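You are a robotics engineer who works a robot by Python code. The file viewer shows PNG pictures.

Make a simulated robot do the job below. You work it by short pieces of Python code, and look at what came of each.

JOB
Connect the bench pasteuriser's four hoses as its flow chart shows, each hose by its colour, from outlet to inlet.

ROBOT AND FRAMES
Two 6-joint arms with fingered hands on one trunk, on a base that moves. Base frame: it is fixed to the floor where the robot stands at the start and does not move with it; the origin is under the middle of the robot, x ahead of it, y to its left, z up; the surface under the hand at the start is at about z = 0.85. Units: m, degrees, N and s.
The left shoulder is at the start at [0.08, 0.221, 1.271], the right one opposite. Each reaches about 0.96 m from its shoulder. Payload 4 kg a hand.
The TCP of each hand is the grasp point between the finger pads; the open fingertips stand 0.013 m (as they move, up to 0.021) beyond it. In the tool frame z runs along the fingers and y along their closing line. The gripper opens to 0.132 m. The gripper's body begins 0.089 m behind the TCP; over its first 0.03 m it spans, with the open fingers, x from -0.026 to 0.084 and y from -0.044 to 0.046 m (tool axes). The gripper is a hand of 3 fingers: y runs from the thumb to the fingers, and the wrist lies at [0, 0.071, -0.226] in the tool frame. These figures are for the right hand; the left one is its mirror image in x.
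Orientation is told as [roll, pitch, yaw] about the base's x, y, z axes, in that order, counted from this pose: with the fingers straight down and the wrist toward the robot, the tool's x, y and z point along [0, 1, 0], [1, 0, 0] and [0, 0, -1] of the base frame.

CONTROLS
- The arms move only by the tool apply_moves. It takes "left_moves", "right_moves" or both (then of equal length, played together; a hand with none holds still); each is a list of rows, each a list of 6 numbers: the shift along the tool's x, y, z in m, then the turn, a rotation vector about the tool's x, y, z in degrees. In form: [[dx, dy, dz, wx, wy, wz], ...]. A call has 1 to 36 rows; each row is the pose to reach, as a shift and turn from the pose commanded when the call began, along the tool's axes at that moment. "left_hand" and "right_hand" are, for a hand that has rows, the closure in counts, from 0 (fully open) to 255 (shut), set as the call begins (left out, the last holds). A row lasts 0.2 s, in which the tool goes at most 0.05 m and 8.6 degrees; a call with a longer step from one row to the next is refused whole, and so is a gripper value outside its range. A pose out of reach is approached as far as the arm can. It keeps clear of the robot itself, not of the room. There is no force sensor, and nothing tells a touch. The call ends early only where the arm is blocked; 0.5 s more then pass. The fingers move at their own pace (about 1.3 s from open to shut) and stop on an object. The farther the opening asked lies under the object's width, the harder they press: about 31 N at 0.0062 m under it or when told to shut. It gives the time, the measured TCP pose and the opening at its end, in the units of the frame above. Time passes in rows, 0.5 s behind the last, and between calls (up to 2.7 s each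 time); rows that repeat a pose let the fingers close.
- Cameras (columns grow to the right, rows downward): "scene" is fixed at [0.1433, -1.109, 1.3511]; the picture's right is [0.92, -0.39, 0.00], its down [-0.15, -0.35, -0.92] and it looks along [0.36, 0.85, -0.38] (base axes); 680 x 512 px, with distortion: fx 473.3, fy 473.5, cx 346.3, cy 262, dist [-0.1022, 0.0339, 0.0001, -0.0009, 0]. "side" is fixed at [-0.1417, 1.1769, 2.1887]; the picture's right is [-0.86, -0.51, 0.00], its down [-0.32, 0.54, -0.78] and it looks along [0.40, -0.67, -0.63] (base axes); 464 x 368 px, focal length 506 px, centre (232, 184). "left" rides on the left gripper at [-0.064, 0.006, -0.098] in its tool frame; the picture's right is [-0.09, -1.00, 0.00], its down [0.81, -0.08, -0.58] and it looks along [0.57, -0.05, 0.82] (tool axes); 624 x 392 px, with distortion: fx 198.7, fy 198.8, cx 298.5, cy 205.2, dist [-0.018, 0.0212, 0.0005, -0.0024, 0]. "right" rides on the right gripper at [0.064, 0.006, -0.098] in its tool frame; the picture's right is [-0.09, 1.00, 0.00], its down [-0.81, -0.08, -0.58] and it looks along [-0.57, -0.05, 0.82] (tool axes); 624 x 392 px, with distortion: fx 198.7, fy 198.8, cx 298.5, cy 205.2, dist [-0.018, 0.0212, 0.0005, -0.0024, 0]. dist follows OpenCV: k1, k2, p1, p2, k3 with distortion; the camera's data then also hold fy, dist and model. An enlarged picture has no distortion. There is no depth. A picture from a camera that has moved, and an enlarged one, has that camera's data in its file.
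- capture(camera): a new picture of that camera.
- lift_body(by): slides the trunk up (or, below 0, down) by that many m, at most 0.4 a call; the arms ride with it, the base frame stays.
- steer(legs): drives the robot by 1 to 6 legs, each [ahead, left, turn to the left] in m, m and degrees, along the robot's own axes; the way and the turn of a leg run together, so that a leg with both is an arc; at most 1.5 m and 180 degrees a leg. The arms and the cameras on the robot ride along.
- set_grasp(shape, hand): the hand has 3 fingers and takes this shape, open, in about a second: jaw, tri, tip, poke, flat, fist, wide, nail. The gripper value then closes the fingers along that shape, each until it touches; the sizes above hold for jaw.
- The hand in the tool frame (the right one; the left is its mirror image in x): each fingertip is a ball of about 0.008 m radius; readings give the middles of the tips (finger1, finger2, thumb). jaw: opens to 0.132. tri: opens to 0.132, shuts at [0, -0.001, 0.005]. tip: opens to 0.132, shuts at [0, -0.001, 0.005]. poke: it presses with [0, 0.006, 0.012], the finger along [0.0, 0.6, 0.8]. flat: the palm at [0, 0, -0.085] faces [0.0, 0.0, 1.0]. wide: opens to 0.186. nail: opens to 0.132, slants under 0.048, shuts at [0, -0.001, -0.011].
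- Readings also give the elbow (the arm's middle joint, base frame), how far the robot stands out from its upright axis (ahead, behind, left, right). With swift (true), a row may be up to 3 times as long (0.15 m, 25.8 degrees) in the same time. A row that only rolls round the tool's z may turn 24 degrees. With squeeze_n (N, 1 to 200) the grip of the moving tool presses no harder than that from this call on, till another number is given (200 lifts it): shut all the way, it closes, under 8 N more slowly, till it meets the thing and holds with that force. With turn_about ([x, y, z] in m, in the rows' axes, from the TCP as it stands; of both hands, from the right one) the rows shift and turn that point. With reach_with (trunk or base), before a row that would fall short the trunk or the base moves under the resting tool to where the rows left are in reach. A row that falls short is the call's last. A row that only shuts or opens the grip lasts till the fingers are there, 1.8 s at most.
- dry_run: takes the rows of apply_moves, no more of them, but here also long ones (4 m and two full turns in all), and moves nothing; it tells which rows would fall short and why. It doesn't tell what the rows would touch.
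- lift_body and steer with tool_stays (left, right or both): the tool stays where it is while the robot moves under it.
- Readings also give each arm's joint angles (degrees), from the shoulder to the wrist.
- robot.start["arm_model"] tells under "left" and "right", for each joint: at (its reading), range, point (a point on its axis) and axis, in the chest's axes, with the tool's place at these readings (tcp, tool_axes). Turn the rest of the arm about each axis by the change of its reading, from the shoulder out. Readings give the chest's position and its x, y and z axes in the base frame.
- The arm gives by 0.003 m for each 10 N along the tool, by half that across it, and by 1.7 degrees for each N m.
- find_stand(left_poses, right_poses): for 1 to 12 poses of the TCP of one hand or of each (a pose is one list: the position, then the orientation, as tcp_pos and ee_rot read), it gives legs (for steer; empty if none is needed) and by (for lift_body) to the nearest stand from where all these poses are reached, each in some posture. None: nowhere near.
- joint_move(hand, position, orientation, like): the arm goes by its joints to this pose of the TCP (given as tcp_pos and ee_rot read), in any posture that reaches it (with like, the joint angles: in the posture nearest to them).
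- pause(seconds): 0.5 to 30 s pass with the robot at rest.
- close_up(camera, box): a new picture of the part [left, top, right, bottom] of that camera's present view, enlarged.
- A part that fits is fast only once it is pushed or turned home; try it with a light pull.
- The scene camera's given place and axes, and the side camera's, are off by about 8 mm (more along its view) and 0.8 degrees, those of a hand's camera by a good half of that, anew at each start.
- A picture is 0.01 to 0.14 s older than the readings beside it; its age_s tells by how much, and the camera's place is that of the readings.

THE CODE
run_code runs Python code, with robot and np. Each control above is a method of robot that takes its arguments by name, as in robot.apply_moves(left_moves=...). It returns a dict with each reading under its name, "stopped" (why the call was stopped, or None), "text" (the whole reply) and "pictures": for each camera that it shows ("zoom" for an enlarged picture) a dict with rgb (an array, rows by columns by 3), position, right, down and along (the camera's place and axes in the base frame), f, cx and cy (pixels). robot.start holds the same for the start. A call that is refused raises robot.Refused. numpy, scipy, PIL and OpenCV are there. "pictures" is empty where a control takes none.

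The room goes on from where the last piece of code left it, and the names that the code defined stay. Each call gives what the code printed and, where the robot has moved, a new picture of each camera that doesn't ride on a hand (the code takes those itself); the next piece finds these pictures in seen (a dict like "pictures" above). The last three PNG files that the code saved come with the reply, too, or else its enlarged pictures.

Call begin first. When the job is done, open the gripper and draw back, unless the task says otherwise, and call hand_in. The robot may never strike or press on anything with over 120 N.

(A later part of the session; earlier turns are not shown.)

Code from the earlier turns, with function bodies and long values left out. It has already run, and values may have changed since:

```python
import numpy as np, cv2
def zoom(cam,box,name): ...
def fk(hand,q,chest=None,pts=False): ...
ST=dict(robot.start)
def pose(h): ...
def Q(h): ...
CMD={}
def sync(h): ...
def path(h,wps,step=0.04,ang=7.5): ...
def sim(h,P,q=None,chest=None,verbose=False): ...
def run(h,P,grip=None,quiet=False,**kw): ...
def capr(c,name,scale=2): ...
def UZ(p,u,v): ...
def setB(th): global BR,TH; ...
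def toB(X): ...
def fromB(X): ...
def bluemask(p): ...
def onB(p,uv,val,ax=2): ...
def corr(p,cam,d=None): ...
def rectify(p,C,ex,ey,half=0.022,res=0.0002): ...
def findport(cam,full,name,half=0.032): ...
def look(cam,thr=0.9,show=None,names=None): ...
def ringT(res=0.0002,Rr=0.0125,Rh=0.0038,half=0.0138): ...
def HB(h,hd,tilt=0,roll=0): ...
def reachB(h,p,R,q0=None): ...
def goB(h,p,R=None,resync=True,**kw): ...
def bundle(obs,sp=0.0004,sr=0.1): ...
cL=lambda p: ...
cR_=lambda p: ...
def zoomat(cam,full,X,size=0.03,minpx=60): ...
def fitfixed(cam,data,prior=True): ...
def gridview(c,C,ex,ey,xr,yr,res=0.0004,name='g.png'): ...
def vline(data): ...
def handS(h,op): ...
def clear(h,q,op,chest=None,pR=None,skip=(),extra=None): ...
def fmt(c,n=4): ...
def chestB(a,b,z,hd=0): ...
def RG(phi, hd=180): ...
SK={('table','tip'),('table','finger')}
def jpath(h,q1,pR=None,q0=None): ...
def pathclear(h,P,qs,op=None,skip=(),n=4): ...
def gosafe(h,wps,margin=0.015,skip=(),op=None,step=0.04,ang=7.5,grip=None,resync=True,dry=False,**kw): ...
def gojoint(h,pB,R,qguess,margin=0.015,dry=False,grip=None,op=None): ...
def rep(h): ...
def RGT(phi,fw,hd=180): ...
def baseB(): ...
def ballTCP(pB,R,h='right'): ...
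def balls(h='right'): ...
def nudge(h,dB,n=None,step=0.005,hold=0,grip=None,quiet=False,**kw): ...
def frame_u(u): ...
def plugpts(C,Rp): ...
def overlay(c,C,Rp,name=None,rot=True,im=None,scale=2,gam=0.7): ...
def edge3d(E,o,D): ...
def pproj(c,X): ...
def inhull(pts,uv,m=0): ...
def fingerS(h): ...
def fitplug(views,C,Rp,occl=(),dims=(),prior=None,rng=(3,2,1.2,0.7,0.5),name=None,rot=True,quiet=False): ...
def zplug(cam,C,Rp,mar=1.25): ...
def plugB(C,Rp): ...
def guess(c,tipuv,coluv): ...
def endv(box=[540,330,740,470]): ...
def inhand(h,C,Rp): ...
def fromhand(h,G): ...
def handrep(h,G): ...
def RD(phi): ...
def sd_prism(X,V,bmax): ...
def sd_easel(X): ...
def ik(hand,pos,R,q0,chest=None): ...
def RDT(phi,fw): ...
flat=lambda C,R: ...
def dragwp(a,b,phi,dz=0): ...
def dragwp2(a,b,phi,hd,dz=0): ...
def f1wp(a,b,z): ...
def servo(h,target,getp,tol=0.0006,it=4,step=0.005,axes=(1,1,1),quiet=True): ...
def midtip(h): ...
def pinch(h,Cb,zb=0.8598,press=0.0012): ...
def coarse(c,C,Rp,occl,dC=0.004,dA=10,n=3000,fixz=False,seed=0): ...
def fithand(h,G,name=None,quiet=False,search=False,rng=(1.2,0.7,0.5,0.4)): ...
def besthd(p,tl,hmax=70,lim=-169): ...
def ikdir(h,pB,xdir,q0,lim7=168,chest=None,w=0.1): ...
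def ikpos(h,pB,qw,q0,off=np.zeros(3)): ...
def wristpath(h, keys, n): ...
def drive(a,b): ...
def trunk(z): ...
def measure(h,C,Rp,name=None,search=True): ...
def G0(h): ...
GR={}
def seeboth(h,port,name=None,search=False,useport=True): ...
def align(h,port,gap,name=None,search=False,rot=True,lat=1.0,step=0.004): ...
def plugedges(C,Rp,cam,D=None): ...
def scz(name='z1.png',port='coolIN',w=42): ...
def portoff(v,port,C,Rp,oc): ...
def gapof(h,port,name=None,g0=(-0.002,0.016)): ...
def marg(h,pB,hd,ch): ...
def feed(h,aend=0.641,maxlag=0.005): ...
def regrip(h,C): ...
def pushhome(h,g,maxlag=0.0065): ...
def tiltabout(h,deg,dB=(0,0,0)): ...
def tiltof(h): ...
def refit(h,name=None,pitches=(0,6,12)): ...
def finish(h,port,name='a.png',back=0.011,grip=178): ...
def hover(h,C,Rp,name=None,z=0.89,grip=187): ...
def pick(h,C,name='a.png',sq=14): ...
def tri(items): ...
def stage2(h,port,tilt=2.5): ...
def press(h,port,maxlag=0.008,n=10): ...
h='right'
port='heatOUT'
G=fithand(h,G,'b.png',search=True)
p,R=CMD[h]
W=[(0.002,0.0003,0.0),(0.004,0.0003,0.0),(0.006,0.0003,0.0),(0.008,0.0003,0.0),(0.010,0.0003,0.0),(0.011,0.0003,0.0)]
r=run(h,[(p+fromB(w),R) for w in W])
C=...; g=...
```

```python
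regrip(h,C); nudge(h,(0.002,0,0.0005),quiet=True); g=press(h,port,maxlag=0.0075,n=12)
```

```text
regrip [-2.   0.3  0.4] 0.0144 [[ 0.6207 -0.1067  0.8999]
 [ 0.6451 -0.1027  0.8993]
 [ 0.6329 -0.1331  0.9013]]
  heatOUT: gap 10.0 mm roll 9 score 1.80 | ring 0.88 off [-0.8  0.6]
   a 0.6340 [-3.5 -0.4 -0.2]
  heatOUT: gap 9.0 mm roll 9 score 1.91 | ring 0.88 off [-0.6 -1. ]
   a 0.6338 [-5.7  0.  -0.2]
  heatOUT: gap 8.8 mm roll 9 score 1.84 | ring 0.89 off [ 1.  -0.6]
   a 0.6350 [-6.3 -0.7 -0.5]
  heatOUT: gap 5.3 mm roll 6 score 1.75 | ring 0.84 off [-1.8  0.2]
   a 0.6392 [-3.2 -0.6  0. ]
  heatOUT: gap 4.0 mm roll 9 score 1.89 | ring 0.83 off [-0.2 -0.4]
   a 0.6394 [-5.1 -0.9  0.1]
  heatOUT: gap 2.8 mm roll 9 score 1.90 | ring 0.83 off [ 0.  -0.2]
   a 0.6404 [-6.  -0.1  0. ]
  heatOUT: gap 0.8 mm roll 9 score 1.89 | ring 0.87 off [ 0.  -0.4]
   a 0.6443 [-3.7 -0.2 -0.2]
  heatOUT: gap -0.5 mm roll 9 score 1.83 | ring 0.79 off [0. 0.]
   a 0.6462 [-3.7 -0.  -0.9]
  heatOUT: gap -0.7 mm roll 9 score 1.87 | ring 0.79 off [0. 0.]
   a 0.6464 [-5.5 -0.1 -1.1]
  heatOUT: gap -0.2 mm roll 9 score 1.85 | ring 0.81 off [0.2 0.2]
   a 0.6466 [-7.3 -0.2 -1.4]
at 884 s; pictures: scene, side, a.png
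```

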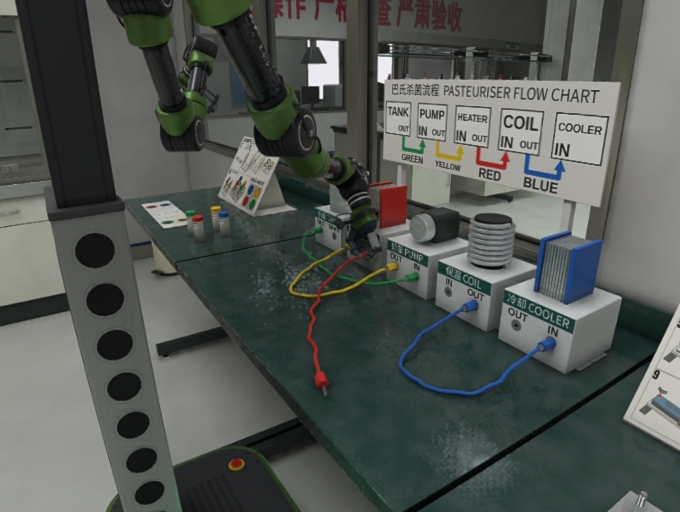

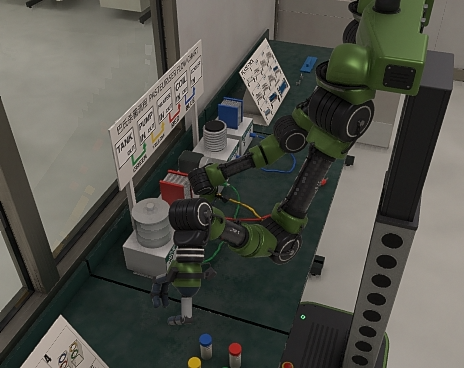

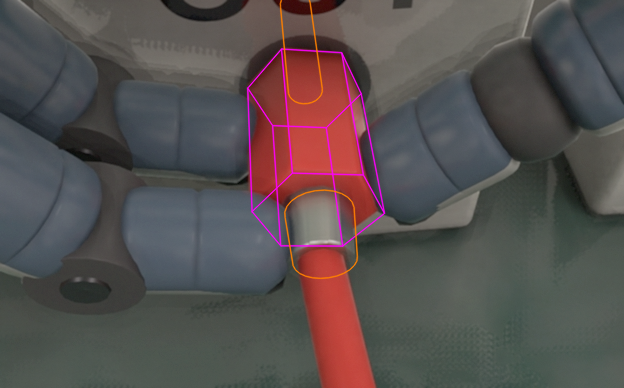

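```python
finish(h,port,grip=188)
r=gosafe(h,[((0.56,-0.14,0.985),HB(h,0,10))],skip=SK,margin=0.004); assert r and not r['stopped']
v=corr(zoom('scene',[280,340,370,420],'b.png'),'scene')
```

```text
right t 885.5 B [ 0.6453 -0.12    0.8883] open 0.0141 errB mm [ 0.6 -1.  -0.4] deg [-0.1  0.  -0.1] q [-34.1  29.3   0.   44.8 -33.6 -96.4 -51.8] chest z 1.5541
  heatOUT: gap -0.2 mm roll 9 score 1.82 | ring 0.73 off [0. 0.]
right t 886.7 B [ 0.645  -0.1198  0.8895] open 0.014 errB mm [-7.1 -0.8  0.8] deg [-0.1  0.2  0.1] q [-33.9  30.3   0.   42.9 -33.6 -95.8 -51.7] chest z 1.5539
  heatOUT: gap -1.0 mm roll 12 score 2.04 | ring 0.84 off [-0.4 -0.8]
right t 891.9 B [ 0.6315 -0.1192  0.9251] open 0.0351 errB mm [-1.1 -0.2  1.4] deg [ 0.2 -0.1 -0.1] q [ -34.9   24.5    0.    58.9  -34.2 -104.5  -56.2] chest z 1.5538
  heatOUT: gap -1.7 mm roll 15 score 1.49 | ring 0.76 off [0. 0.]
plan right 3 rows ik 0.002 jump 12 end [ -40.    8.    0.   91.  -40. -115.  -59.] heater/finger:37 heater/tip:38 pump/finger:52 pump/tip:61
right t 893.2 B [ 0.5623 -0.1418  0.9827] open 0.0351 errB mm [ 2.3 -1.8 -2.3] deg [ 0.  -0.2  0.4] q [ -40.1    7.9    0.    91.3  -39.9 -115.1  -58.7] chest z 1.5538
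at 893 s; pictures: scene, side, a.png, b.png
```

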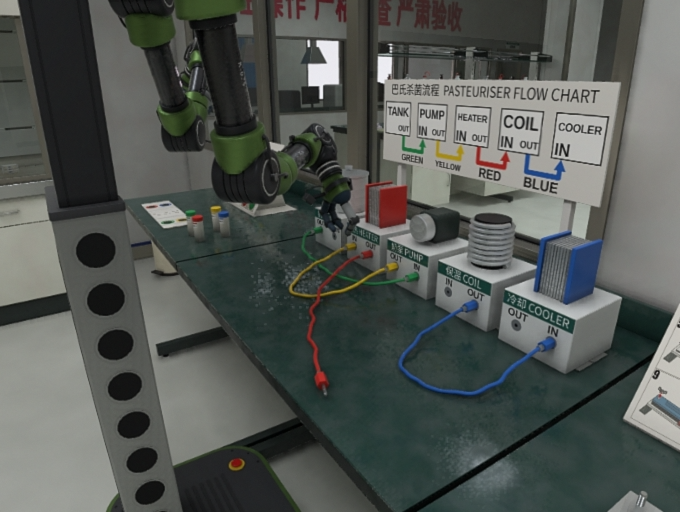

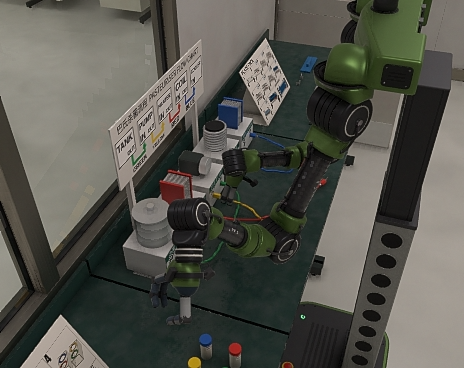

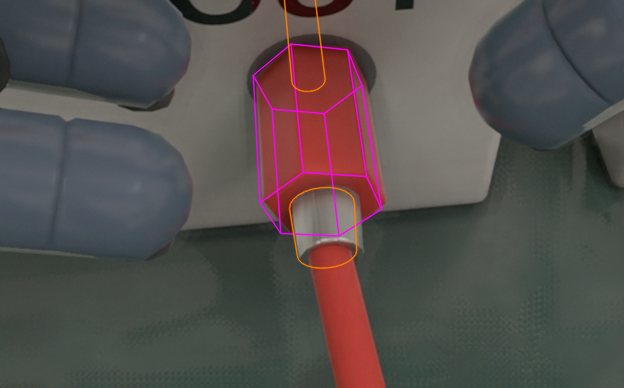

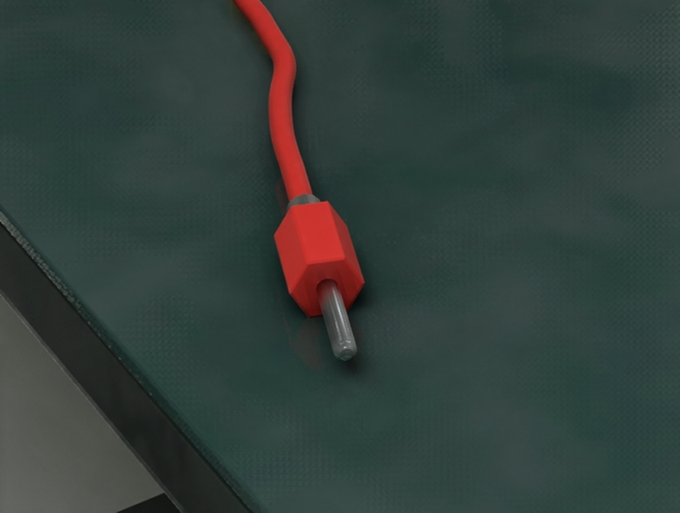

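```python
Crr,Rrr=guess(v,(346,353),(303,207)); print(plugB(Crr,Rrr)); cb=toB(Crr); u=toB(Rrr[:,0]); hd=np.degrees(np.arctan2(u[1],u[0]))
for hh,sts in (('right',[(0.105,-0.131),(0.03,-0.13)]),('left',[(0.08,-0.42),(0.12,-0.42),(0.03,-0.42)])):
  for st in sts:
    print(hh,st,[(z,int(marg(hh,(cb[0],cb[1],0.85),hd,chestB(*st,z))[0]),int(marg(hh,(cb[0],cb[1],0.915),hd,chestB(*st,z))[0]),int(marg(hh,(0.47,-0.45,0.93),-55,chestB(*st,z))[0]),int(marg(hh,(0.6,-0.4188,0.889),0,chestB(*st,z))[0]),int(marg(hh,(0.645,-0.4188,0.889),0,chestB(*st,z))[0])) for z in(1.5,1.555)])
```

```text
C [ 0.2839 -0.5046  0.859 ] head -110.4 pitch 0.0 roll 0.0
right (0.105, -0.131) [(1.5, -99, -99, -99, 21, 23), (1.555, 2, -99, -99, 29, 30)]
right (0.03, -0.13) [(1.5, -99, -99, -99, 24, 28), (1.555, -99, -99, -99, 32, 19)]
left (0.08, -0.42) [(1.5, 28, 28, 19, 7, 12), (1.555, 28, 28, 26, 16, 0)]
left (0.12, -0.42) [(1.5, 20, 20, 16, 3, 7), (1.555, 20, 20, 23, 11, 17)]
left (0.03, -0.42) [(1.5, 37, 35, 23, 13, -5), (1.555, 37, 37, 31, -4, -99)]
at 893 s; pictures: none, as the robot has not moved
```

```python
r=gosafe('right',[((0.52,-0.3,1.08),HB('right',0,20)),((0.50,-0.52,1.2),HB('right',-15,28))]); assert r and not r['stopped']
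drive(0.105,-0.41); h='left'
r=gosafe(h,[((0.50,-0.05,1.12),HB(h,0,15)),((0.42,-0.36,1.0),HB(h,-65,5)),((cb[0],cb[1],0.915),HB(h,hd,2))],skip=SK,grip=188); assert r and not r['stopped']
print(toB(np.array(ST['left_elbow'])),toB(np.array(ST['right_elbow'])))
C,Rp=measure(h,Crr,Rrr,'a.png'); pL=capr(h,'b.png')
```

```text
plan right 12 rows ik 0.0007 jump 8 end [  18.   -9.    0.  146.  -40. -103. -104.] heater/tip:96 heater/finger:98 pump/tip:103 pump/finger:107
right t 893.8 B [ 0.5575 -0.158   0.9927] open 0.0351 errB mm [  57.5  362.  -207.3] deg [ 2.4 16.7 15.2] q [ -39.     5.5    0.    95.9  -41.  -115.2  -60.7] chest z 1.5551
drive None (array([ 0.107 , -0.4022]), 0.5)
plan left 26 rows ik 0.0 jump 8 end [ -84.  -13.    0.  103.  -36.  -71. -110.] table/palm:148 table/cam:151 tankT/tip:173 tankT/finger:175
left t 902.4 B [ 0.2829 -0.5047  0.9132] open 0.0339 errB mm [-1.  -0.1 -1.8] deg [ 0.4 -0.   0.1] q [ -84.4  -13.6    0.   102.8  -36.6  -71.8 -109. ] chest z 1.555
[ 0.1832 -0.134   1.1808] [ 0.2489 -0.5841  1.1821]
fit n [99] rms 0.099 sd mm [0.02 0.08 0.17] deg [0.28 0.17 0.06] {}
C [ 0.2839 -0.5023  0.8593] head -110.7 pitch 0.6 roll -0.8
at 902 s; pictures: scene, side, a.png, b.png
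```

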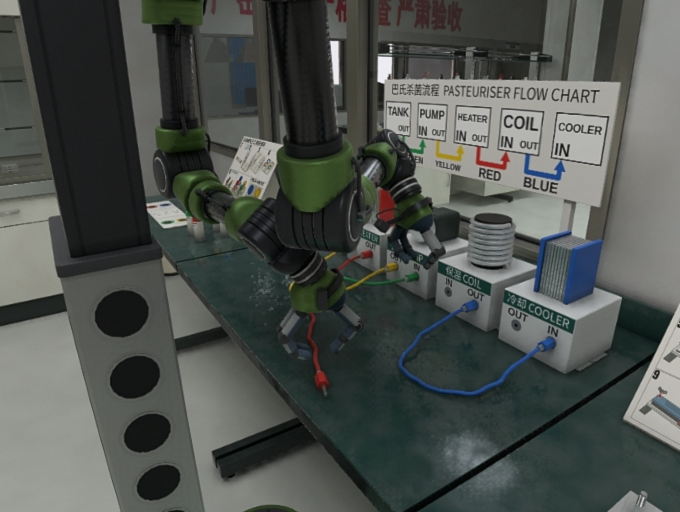

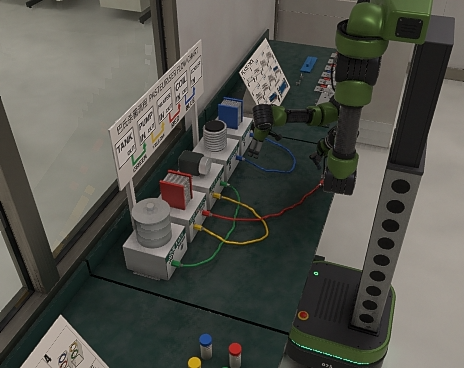

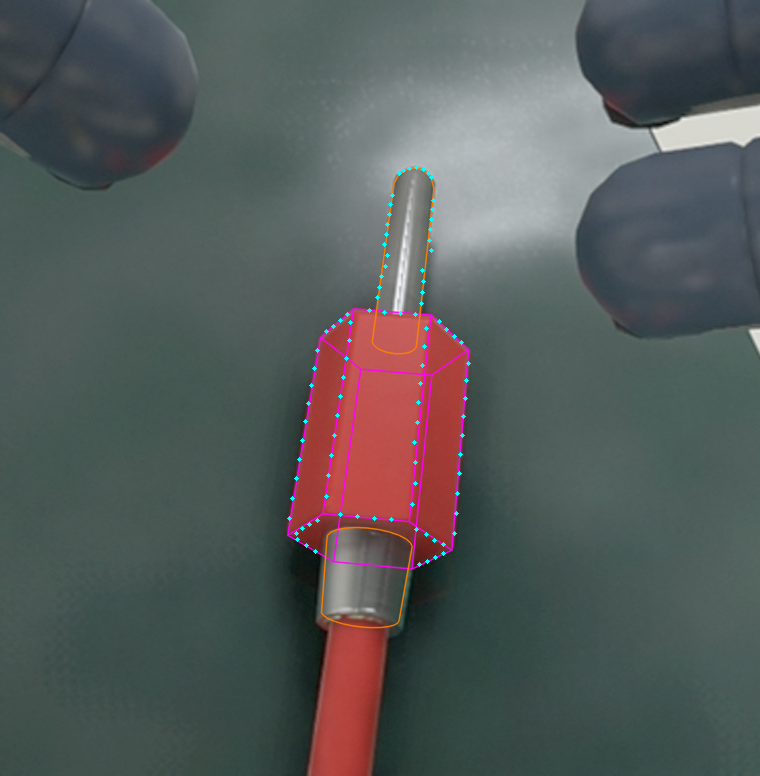

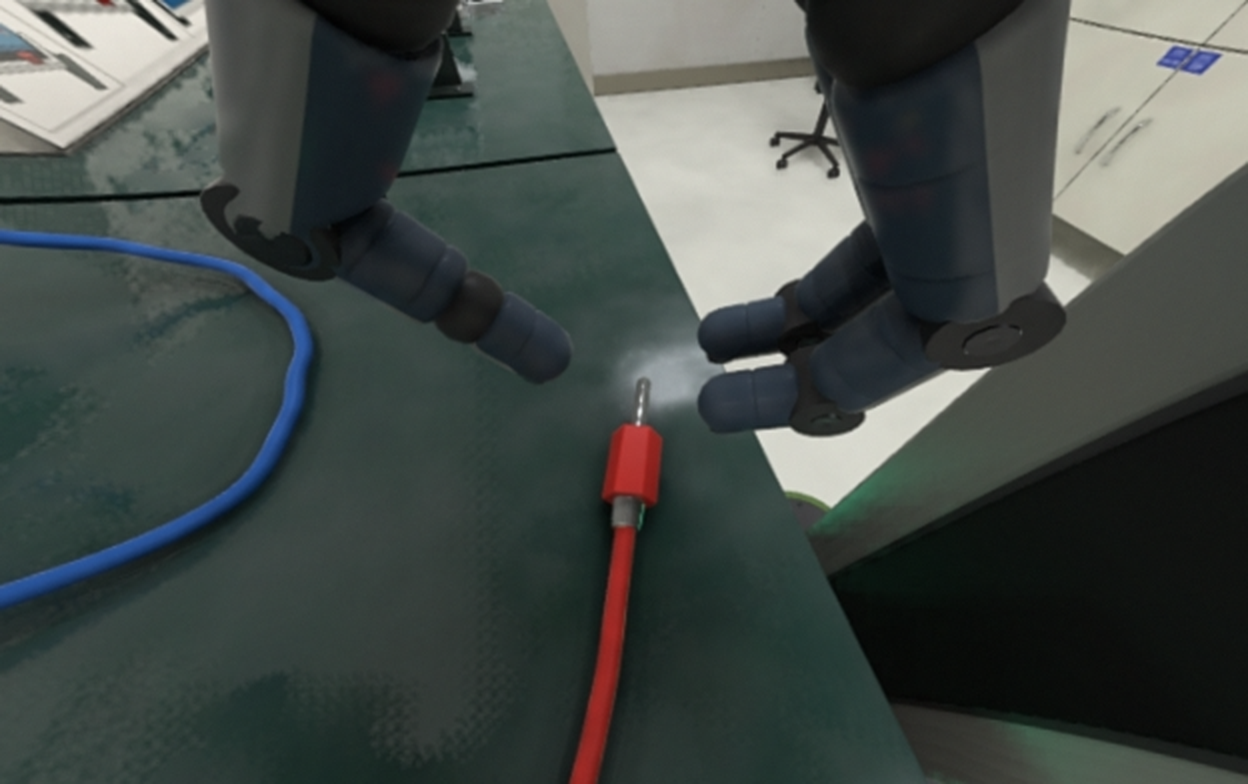

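```python
rep('right'); rep('left')
def armpts(h,q,pR=None):
    p,R,P=fk(h,q,None,pts=True); A,nm=handS(h,ST[h+'_opening']); X=list(p+A[:,:3]@R.T); r=list(A[:,3]); nm=list(nm)
    W=P[5]; X.append(W); r.append(0.05); nm.append('wrist')
    for t in np.linspace(0,0.85,10): X.append(P[4]+(W-P[4])*t); r.append(0.046 if t<0.1 else 0.04); nm.append('fore')
    X.append(P[3]); r.append(0.068); nm.append('elbow')
    for t in np.linspace(0.2,0.8,6): X.append(P[1]+(P[3]-P[1])*t); r.append(0.055); nm.append('upper')
    return np.array(X),np.array(r),nm
def armgap(ql,qr):
    A,ra,na=armpts('left',ql); B_,rb,nb=armpts('right',qr); D=np.linalg.norm(A[:,None]-B_[None],axis=2)-ra[:,None]-rb[None]; i,j=np.unravel_index(D.argmin(),D.shape); return round(D[i,j]*1000),na[i],nb[j]
print(armgap(Q('left'),Q('right')))
P=path('right',[(fromB((0.50,-0.9,1.22)),HB('right',-35,28))],0.04,7.5) if False else None
zoom('scene',[200,130,450,320],'a.png'); zoom('side',[250,90,400,220],'b.png'); capr('right','c.png');
```

```text
right t 902.4 B [ 0.558  -0.4333  0.9923] open 0.0351 errB mm [-0.1 -1.9 -0.4] deg [ 0.1  0.  -0. ] q [ -39.1    5.6    0.    95.6  -41.  -115.2  -60.5] chest z 1.555
left t 902.4 B [ 0.2829 -0.5047  0.9132] open 0.0339 errB mm [-1.  -0.1 -1.8] deg [ 0.4 -0.   0.1] q [ -84.4  -13.6    0.   102.8  -36.6  -71.8 -109. ] chest z 1.555
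(2, 'wrist', 'elbow')
at 902 s; pictures: a.png, b.png, c.png
```

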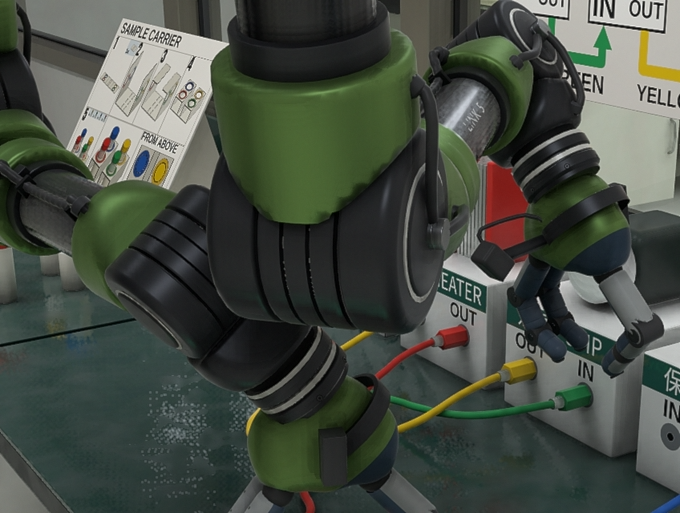

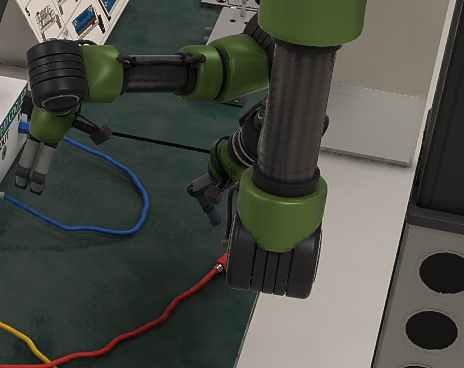

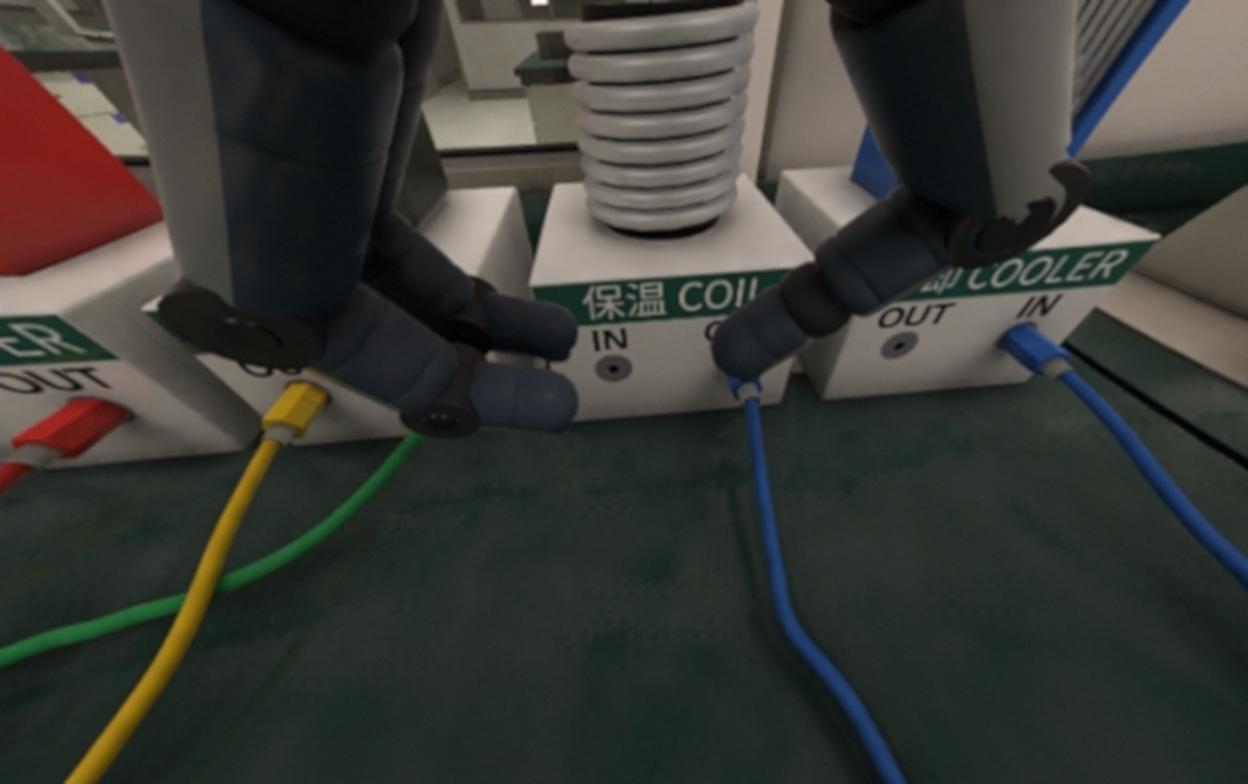

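```python
sync('right')
wps=[((0.575,-0.52,0.992),HB('right',0,12)),((0.57,-0.68,1.06),HB('right',-10,20)),((0.52,-0.85,1.2),HB('right',-25,30))]
P=path('right',[(fromB(p),R) for p,R in wps],0.025,5); w,j,qs=sim('right',P)
print(w,j,fmt(pathclear('right',P,qs)))
for q in qs[:6]: print(np.round(q),armgap(Q('left'),q))
print(np.round(qs[-1]),min(armgap(Q('left'),q)[0] for q in qs))
```

```text
7.226569133003737e-08 3.6025213789643855 coil/tip:72 coil/finger:75 cooler/tip:84 cooler/finger:85
[ -36.    5.    0.   97.  -41. -113.  -63.] (6, 'wrist', 'elbow')
[ -34.    3.    0.   98.  -42. -112.  -65.] (12, 'wrist', 'elbow')
[ -31.    2.    0.  100.  -42. -110.  -67.] (17, 'wrist', 'elbow')
[ -28.    1.    0.  101.  -42. -108.  -69.] (22, 'wrist', 'elbow')
[ -25.   -1.    0.  104.  -43. -107.  -71.] (27, 'wrist', 'elbow')
[ -22.   -3.    0.  107.  -44. -107.  -72.] (33, 'wrist', 'elbow')
[  23.   -3.    0.  139.  -42. -103.  -99.] 6
at 902 s; pictures: none, as the robot has not moved
```

```python
def arrived(h,tol=0.008): return np.linalg.norm(pose(h)[0]-CMD[h][0])<tol
r=run('right',P); assert not r['stopped'] and arrived('right')
print(armgap(Q('left'),Q('right')))
C,Rp=hover(h,C,Rp,'a.png',grip=188); assert arrived(h)
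wps=[((0.30,-0.49,0.895),HB(h,-104,0)),((0.40,-0.44,0.925),HB(h,-75,0)),((0.52,-0.42,0.935),HB(h,-38,0)),((0.585,-0.4188,0.925),HB(h,-10,0)),((0.602,-0.4188,0.889),HB(h,0,0.5)),((0.645,-0.4188,0.889),HB(h,0,2))]
P=path(h,[(fromB(p),R) for p,R in wps],0.02,5); w,j,qs=sim(h,P); print(w,j,qs.min(0).round(),qs.max(0).round(),min(armgap(q,Q('right'))[0] for q in qs))
```

```text
right t 907.8 B [ 0.5197 -0.8475  1.2004] open 0.0351 errB mm [-0.3  2.5  0.4] deg [-0.1  0.2  0.2] q [  22.9   -3.9    0.   139.6  -42.6 -102.8  -99.3] chest z 1.554
(46, 'wrist', 'elbow')
plan left 1 rows ik 0.0 jump 4 end [ -83.  -14.    0.   99.  -37.  -67. -108.] table/palm:123 table/cam:126 table/flange:163 table/wrist:215
left t 908.7 B [ 0.2848 -0.5027  0.8907] open 0.0339 errB mm [ 1.  -0.4  0.7] deg [-0.1 -0.2 -0.1] q [ -84.   -13.8    0.    99.2  -37.6  -67.9 -107. ] chest z 1.554
fit n [98] rms 0.114 sd mm [0.02 0.11 0.18] deg [0.33 0.17 0.06] {}
C [ 0.2837 -0.5025  0.8583] head -110.7 pitch 0.8 roll 2.8
1.1682094621687751e-08 5.749675611132169 [ -82.  -14.    0.   40.  -40. -105. -107.] [-34.  32.   0. 103. -32. -70. -51.] 56
at 909 s; pictures: scene, side, a.png
```

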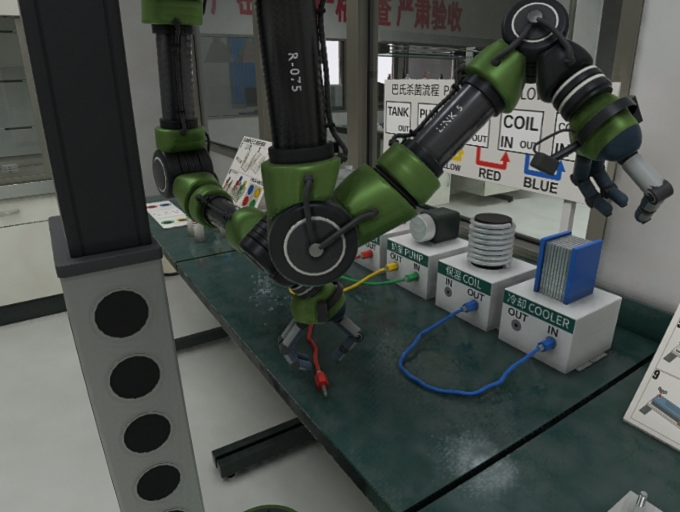

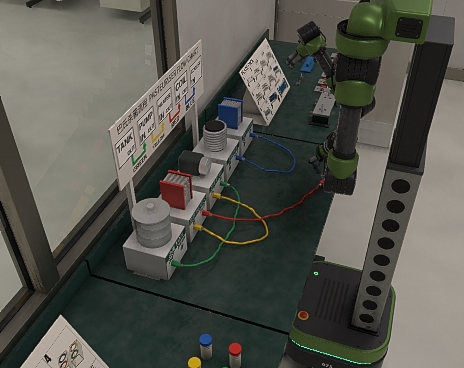

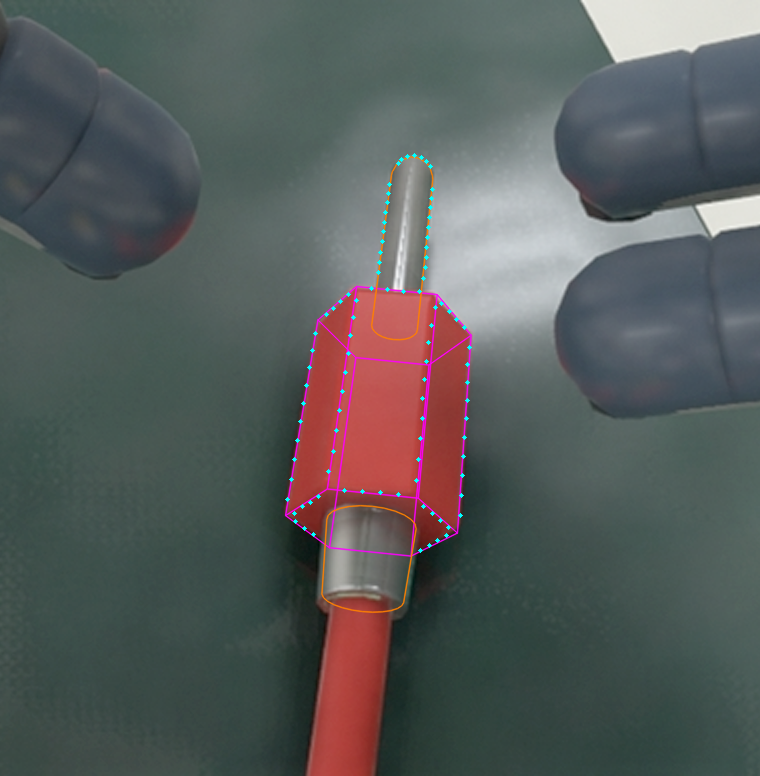

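```python
G=pick(h,C,sq=16); port='coilIN'
r=gosafe(h,wps[:4],skip=SK,step=0.012,ang=4); assert r and not r['stopped'] and arrived(h)
G=fithand(h,G,'b.png',search=True); capr(h,'c.png');
```

```text
down [0.8583 0.8585 0.8601] [0.0007 0.0015 0.0009]
shut 0.0162 [0.8576 0.8595 0.8611]
left t 916.1 B [ 0.284  -0.5009  0.8649] open 0.016 errB mm [ 0.2  1.7 -0.4] deg [0.  0.  0.1] q [ -84.   -13.     0.    94.2  -38.7  -64.6 -104.2] chest z 1.554
fit n [77] rms 0.075 sd mm [0.03 0.2  0.21] deg [0.28 0.15 0.08] {}
C [ 0.2837 -0.5019  0.8781] head -109.7 pitch 1.3 roll -8.5 inhand mm [  1.5  -0.1 -13.2] yaw -1.0 pitch-up -0.8
plan left 31 rows ik 0.0 jump 3 end [ -38.   18.    0.   69.  -36. -105.  -66.] coil/finger:62 coil/tip:64 pump/finger:66 coilT/palm:73
left t 923.0 B [ 0.5852 -0.4222  0.9264] open 0.0156 errB mm [ 0.2 -3.4  1.4] deg [ 0.2 -0.1 -0.2] q [ -38.9   17.8    0.    69.   -36.1 -105.4  -65.4] chest z 1.5547
fit n [61] rms 0.089 sd mm [0.19 0.05 0.23] deg [0.29 0.18 0.1 ] {}
C [ 0.5869 -0.4234  0.9368] head -9.4 pitch 1.1 roll -10.2 inhand mm [  1.9   0.8 -10.4] yaw -0.8 pitch-up 1.0
at 923 s; pictures: scene, side, a.png, b.png, c.png
```

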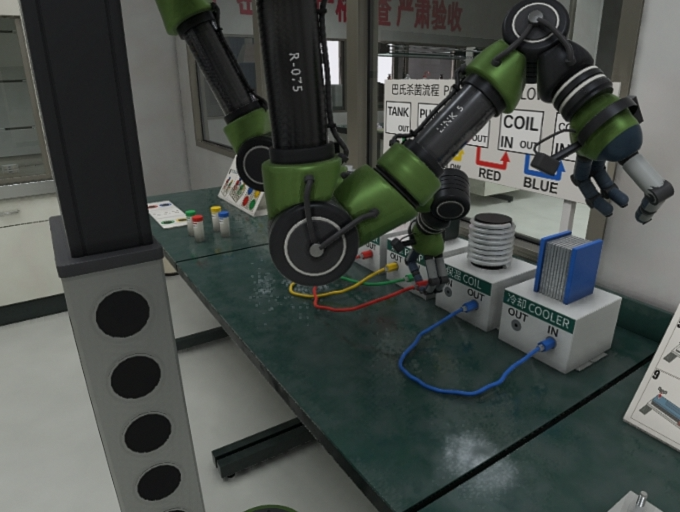

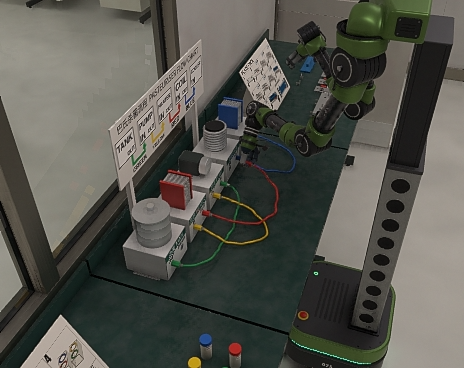

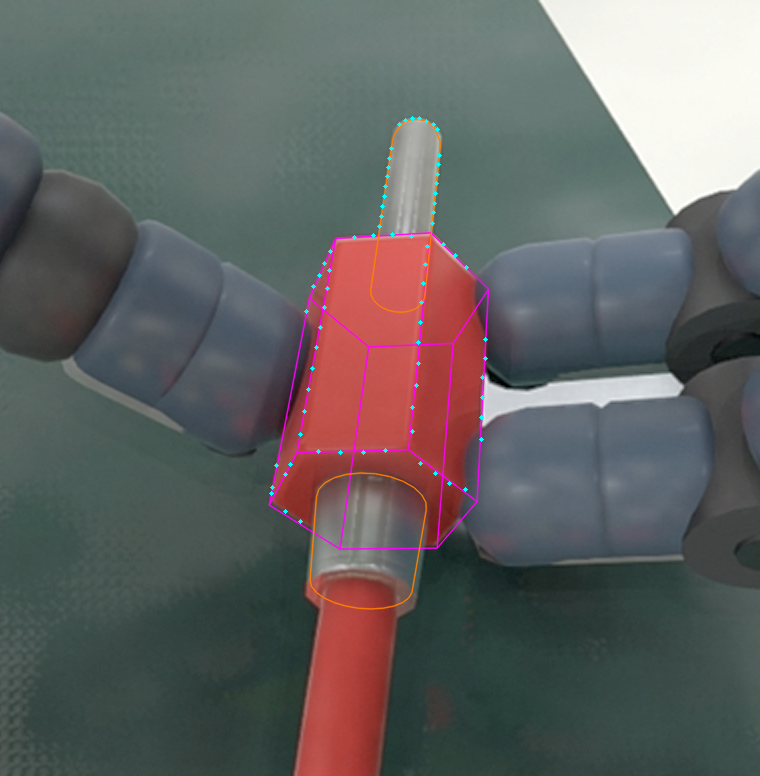

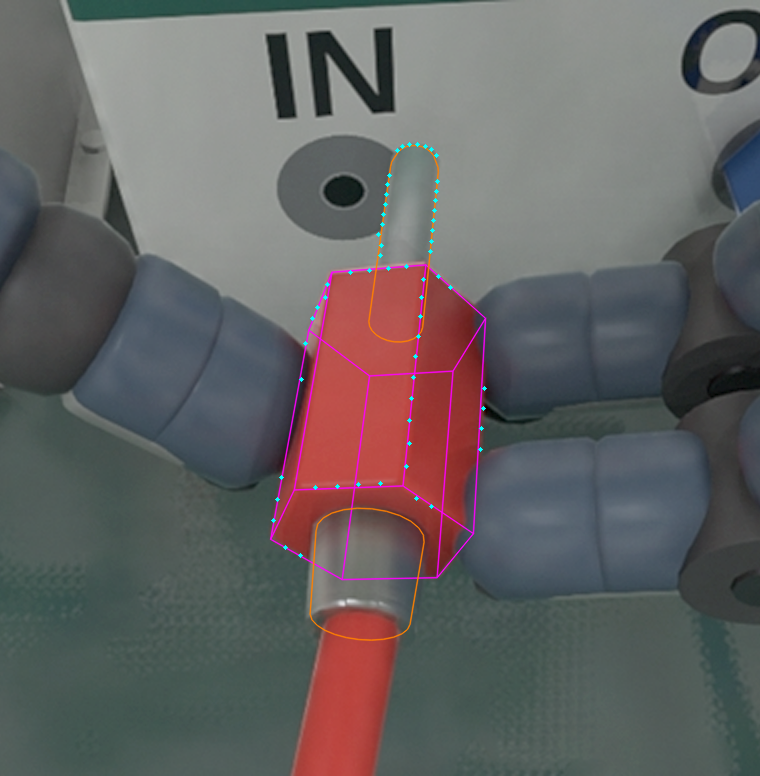

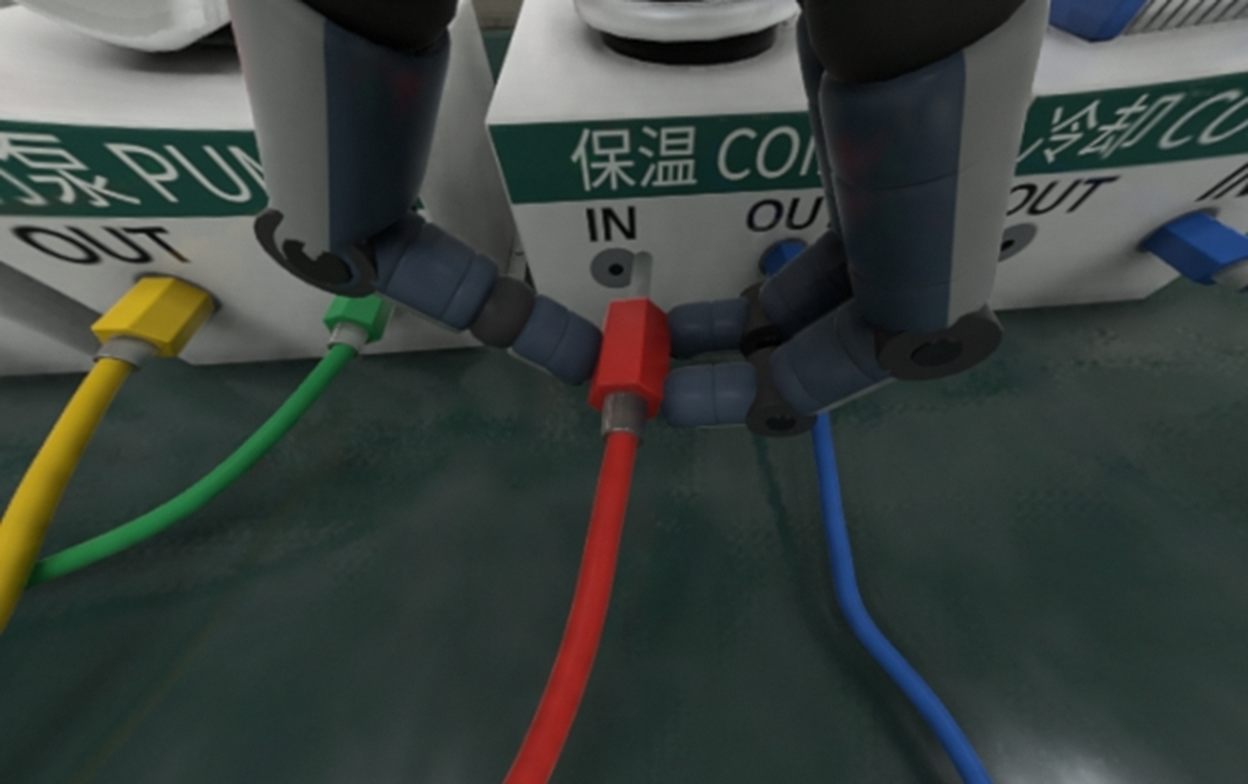

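```python
r=gosafe(h,[((0.598,-0.4188,0.905),HB(h,-2,0.3)),((0.602,-0.419,0.889),HB(h,-0.7,0.3))],skip=SK,step=0.008,ang=4); assert r and not r['stopped'] and arrived(h)
GR[h]=fithand(h,G,search=True); sync(h)
align(h,port,0.010,rot=False); align(h,port,0.005,lat=0.7,rot=False); seeboth(h,port,'a.png'); rep(h); print(tiltof(h))
```

```text
plan left 7 rows ik 0.0 jump 2 end [ -36.   24.    0.   54.  -32. -101.  -54.] coil/palm:42 coil/finger:43 coil/tip:44 coilT/wrist:46
left t 924.9 B [ 0.6033 -0.4196  0.8881] open 0.0159 errB mm [ 1.3 -0.6 -0.9] deg [-0.1  0.1 -0. ] q [ -36.5   23.4    0.    54.2  -32.1 -101.3  -53.8] chest z 1.5547
fit n [76] rms 0.103 sd mm [0.22 0.08 0.26] deg [0.3  0.18 0.09] {}
C [ 0.6015 -0.4206  0.8996] head -0.1 pitch -0.3 roll -10.1 inhand mm [ -1.8   1.1 -11.5] yaw -0.6 pitch-up -0.5
fit n [64] rms 0.101 sd mm [0.19 0.08 0.25] deg [0.38 0.18 0.1 ] {}
  port 0.93 off [-1.6 -1.6] | tip-port mm [-21.1  -0.3  -0.4] yaw -0.1 pitch 0.1 | inhand mm [ -1.1   1.  -10.8] yaw -0.6 pitch-up -0.1
fit n [58] rms 0.086 sd mm [0.27 0.09 0.3 ] deg [0.41 0.24 0.1 ] {}
  port 0.91 off [-0.4 -0.2] | tip-port mm [-10.2   0.    3.4] yaw -0.4 pitch 3.3 | inhand mm [ -0.5   0.5 -12. ] yaw -0.4 pitch-up 3.1
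fit n [62] rms 0.066 sd mm [0.25 0.08 0.28] deg [0.36 0.18 0.08] {}
  port 0.90 off [-1.  -0.6] | tip-port mm [-5.8  0.6 -1.5] yaw -0.1 pitch 0.3 | inhand mm [  1.3   0.9 -11.9] yaw -0.7 pitch-up 0.2
left t 926.8 B [ 0.6162 -0.4182  0.8867] open 0.0159 errB mm [-3.3  1.2  0.6] deg [ 0.1  0.1 -0.1] q [-35.5  26.3   0.   49.3 -32.4 -99.2 -53.7] chest z 1.5547
0.09999025239103425
at 927 s; pictures: scene, side, a.png
```

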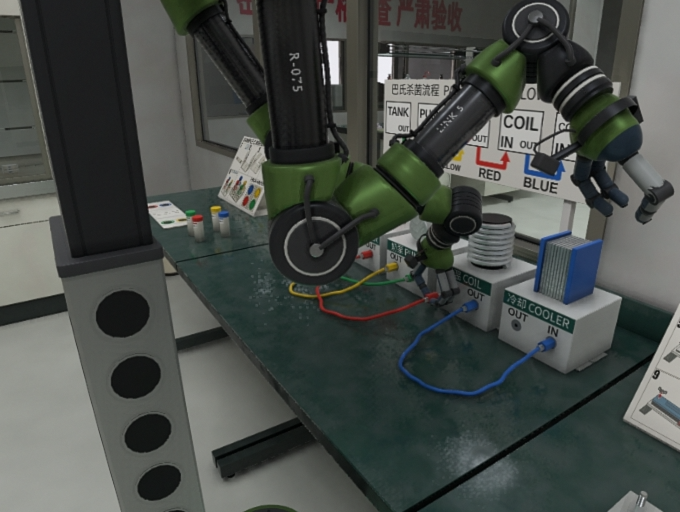

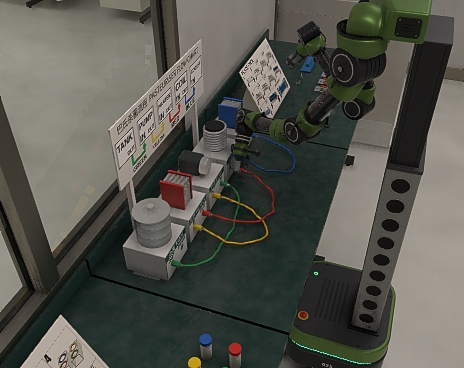

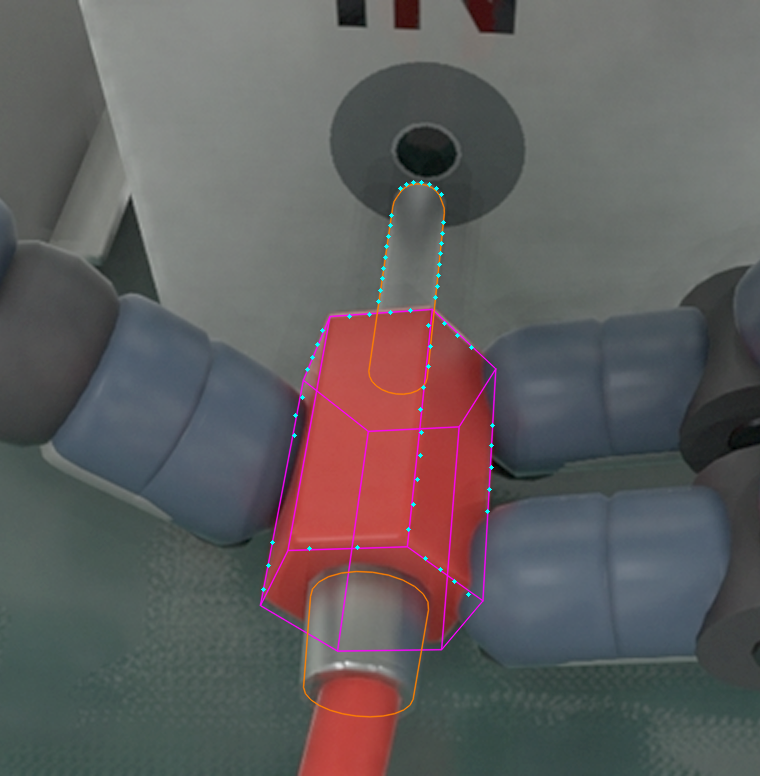

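```python
nudge(h,(0.001,-0.0005,0.0022),step=0.0015); seeboth(h,port,'a.png',search=True);
```

```text
left t 927.7 B [ 0.6194 -0.4211  0.8883] open 0.0159 errB mm [-1.2 -1.2 -0. ] deg [-0.  -0.  -0.1] q [-35.5  26.7   0.   49.  -32.5 -99.3 -53.8] chest z 1.5547
fit n [77] rms 0.087 sd mm [0.18 0.06 0.21] deg [0.32 0.15 0.08] {}
  port 0.89 off [-0.6 -1.2] | tip-port mm [-3.5 -1.1  0.5] yaw -0.2 pitch -0.2 | inhand mm [  0.4  -0.7 -12.2] yaw -0.6 pitch-up -0.4
at 928 s; pictures: scene, side, a.png
```

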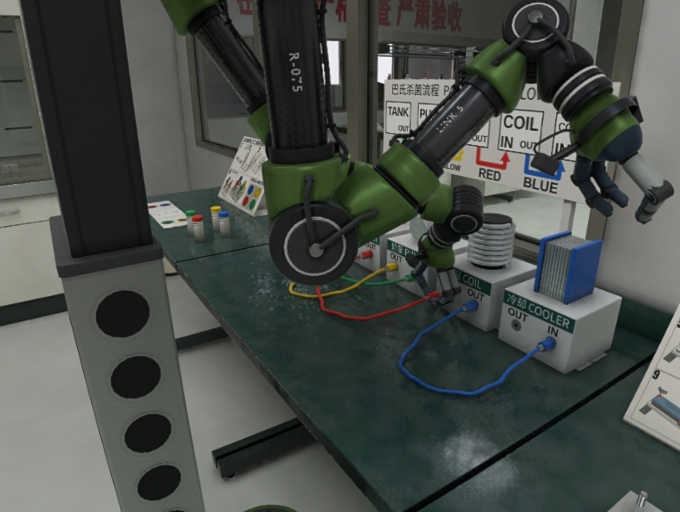

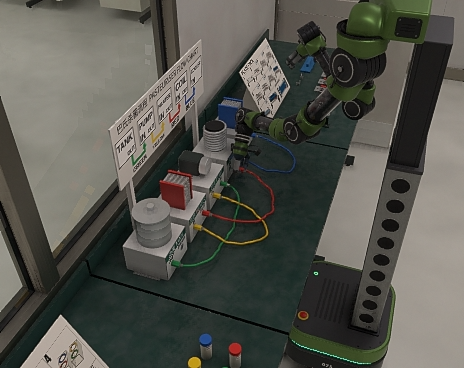

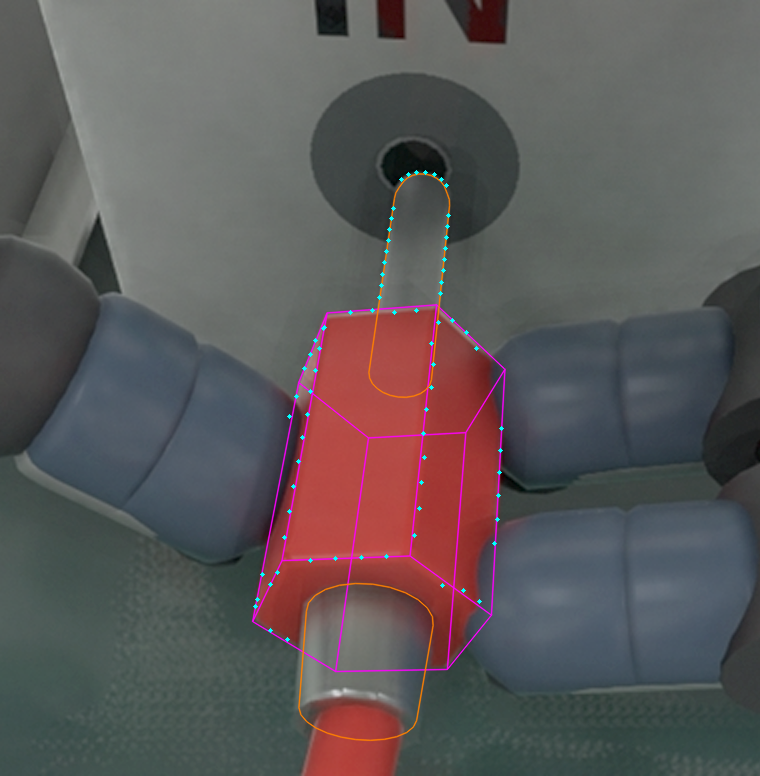

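```python
p,R=CMD[h]; W=[(0.001,0.0007,0.0002),(0.003,0.0007,0.0003),(0.005,0.0007,0.0003),(0.007,0.0007,0.0003),(0.009,0.0007,0.0003),(0.011,0.0007,0.0003)]
r=run(h,[(p+fromB(w),R) for w in W]); g,C,Rp=gapof(h,port,'c.png',g0=(0.012,0.03))
assert g<0.0255
ok=feed(h,0.640); g,C,Rp=gapof(h,port,'b.png',g0=(0.006,0.024))
if g<0.015: g,C,Rp=stage2(h,port)
```

```text
left t 929.7 B [ 0.6296 -0.4189  0.8897] open 0.0159 errB mm [-2.   0.3  1.1] deg [ 0.   0.1 -0.1] q [-34.7  28.6   0.   45.9 -32.7 -97.9 -53.8] chest z 1.5547
  coilIN: gap 21.0 mm roll 51 score 1.84 | ring 0.87 off [ 2.2 -0.2]
left t 930.5 B [ 0.632  -0.4192  0.8895] open 0.0159 errB mm [-2.6 -0.1  0.9] deg [ 0.   0.1 -0.1] q [-34.5  29.    0.   45.3 -32.7 -97.6 -53.8] chest z 1.5547
left t 931.5 B [ 0.6347 -0.4187  0.8903] open 0.0159 errB mm [-2.8  0.5  1.7] deg [ 0.1  0.1 -0.1] q [-34.4  29.7   0.   44.1 -32.7 -97.2 -53.7] chest z 1.5547
left t 932.5 B [ 0.6381 -0.4191  0.8884] open 0.0159 errB mm [-2.5  0.1 -0.2] deg [ 0.1  0.1 -0.1] q [-34.2  30.3   0.   43.1 -32.8 -96.7 -53.6] chest z 1.5547
left t 933.4 B [ 0.6413 -0.4198  0.8893] open 0.016 errB mm [-2.2 -0.7  0.7] deg [ 0.1  0.1 -0.1] q [-34.1  31.    0.   41.9 -32.8 -96.2 -53.5] chest z 1.5547
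  coilIN: gap 11.0 mm roll 48 score 1.79 | ring 0.91 off [-1.   0.2]
left t 934.5 B [ 0.6414 -0.4183  0.8905] open 0.0314 errB mm [-1.2  0.8  1.9] deg [-0.  -0.  -0.1] q [-34.   30.7   0.   42.6 -32.8 -96.5 -53.6] chest z 1.5547
left t 935.4 B [ 0.6333 -0.4179  0.8885] open 0.0317 errB mm [-0.2  0.9 -1. ] deg [0.1 0.3 0.2] q [-35.   27.9   0.   46.9 -33.2 -97.6 -51.7] chest z 1.5547
  coilIN: gap 12.0 mm roll 45 score 1.72 | ring 0.86 off [-0.8  1. ]
[ 0.6403 -0.4193  0.902 ]
at 935 s; pictures: scene, side, c.png, b.png, a.png
```

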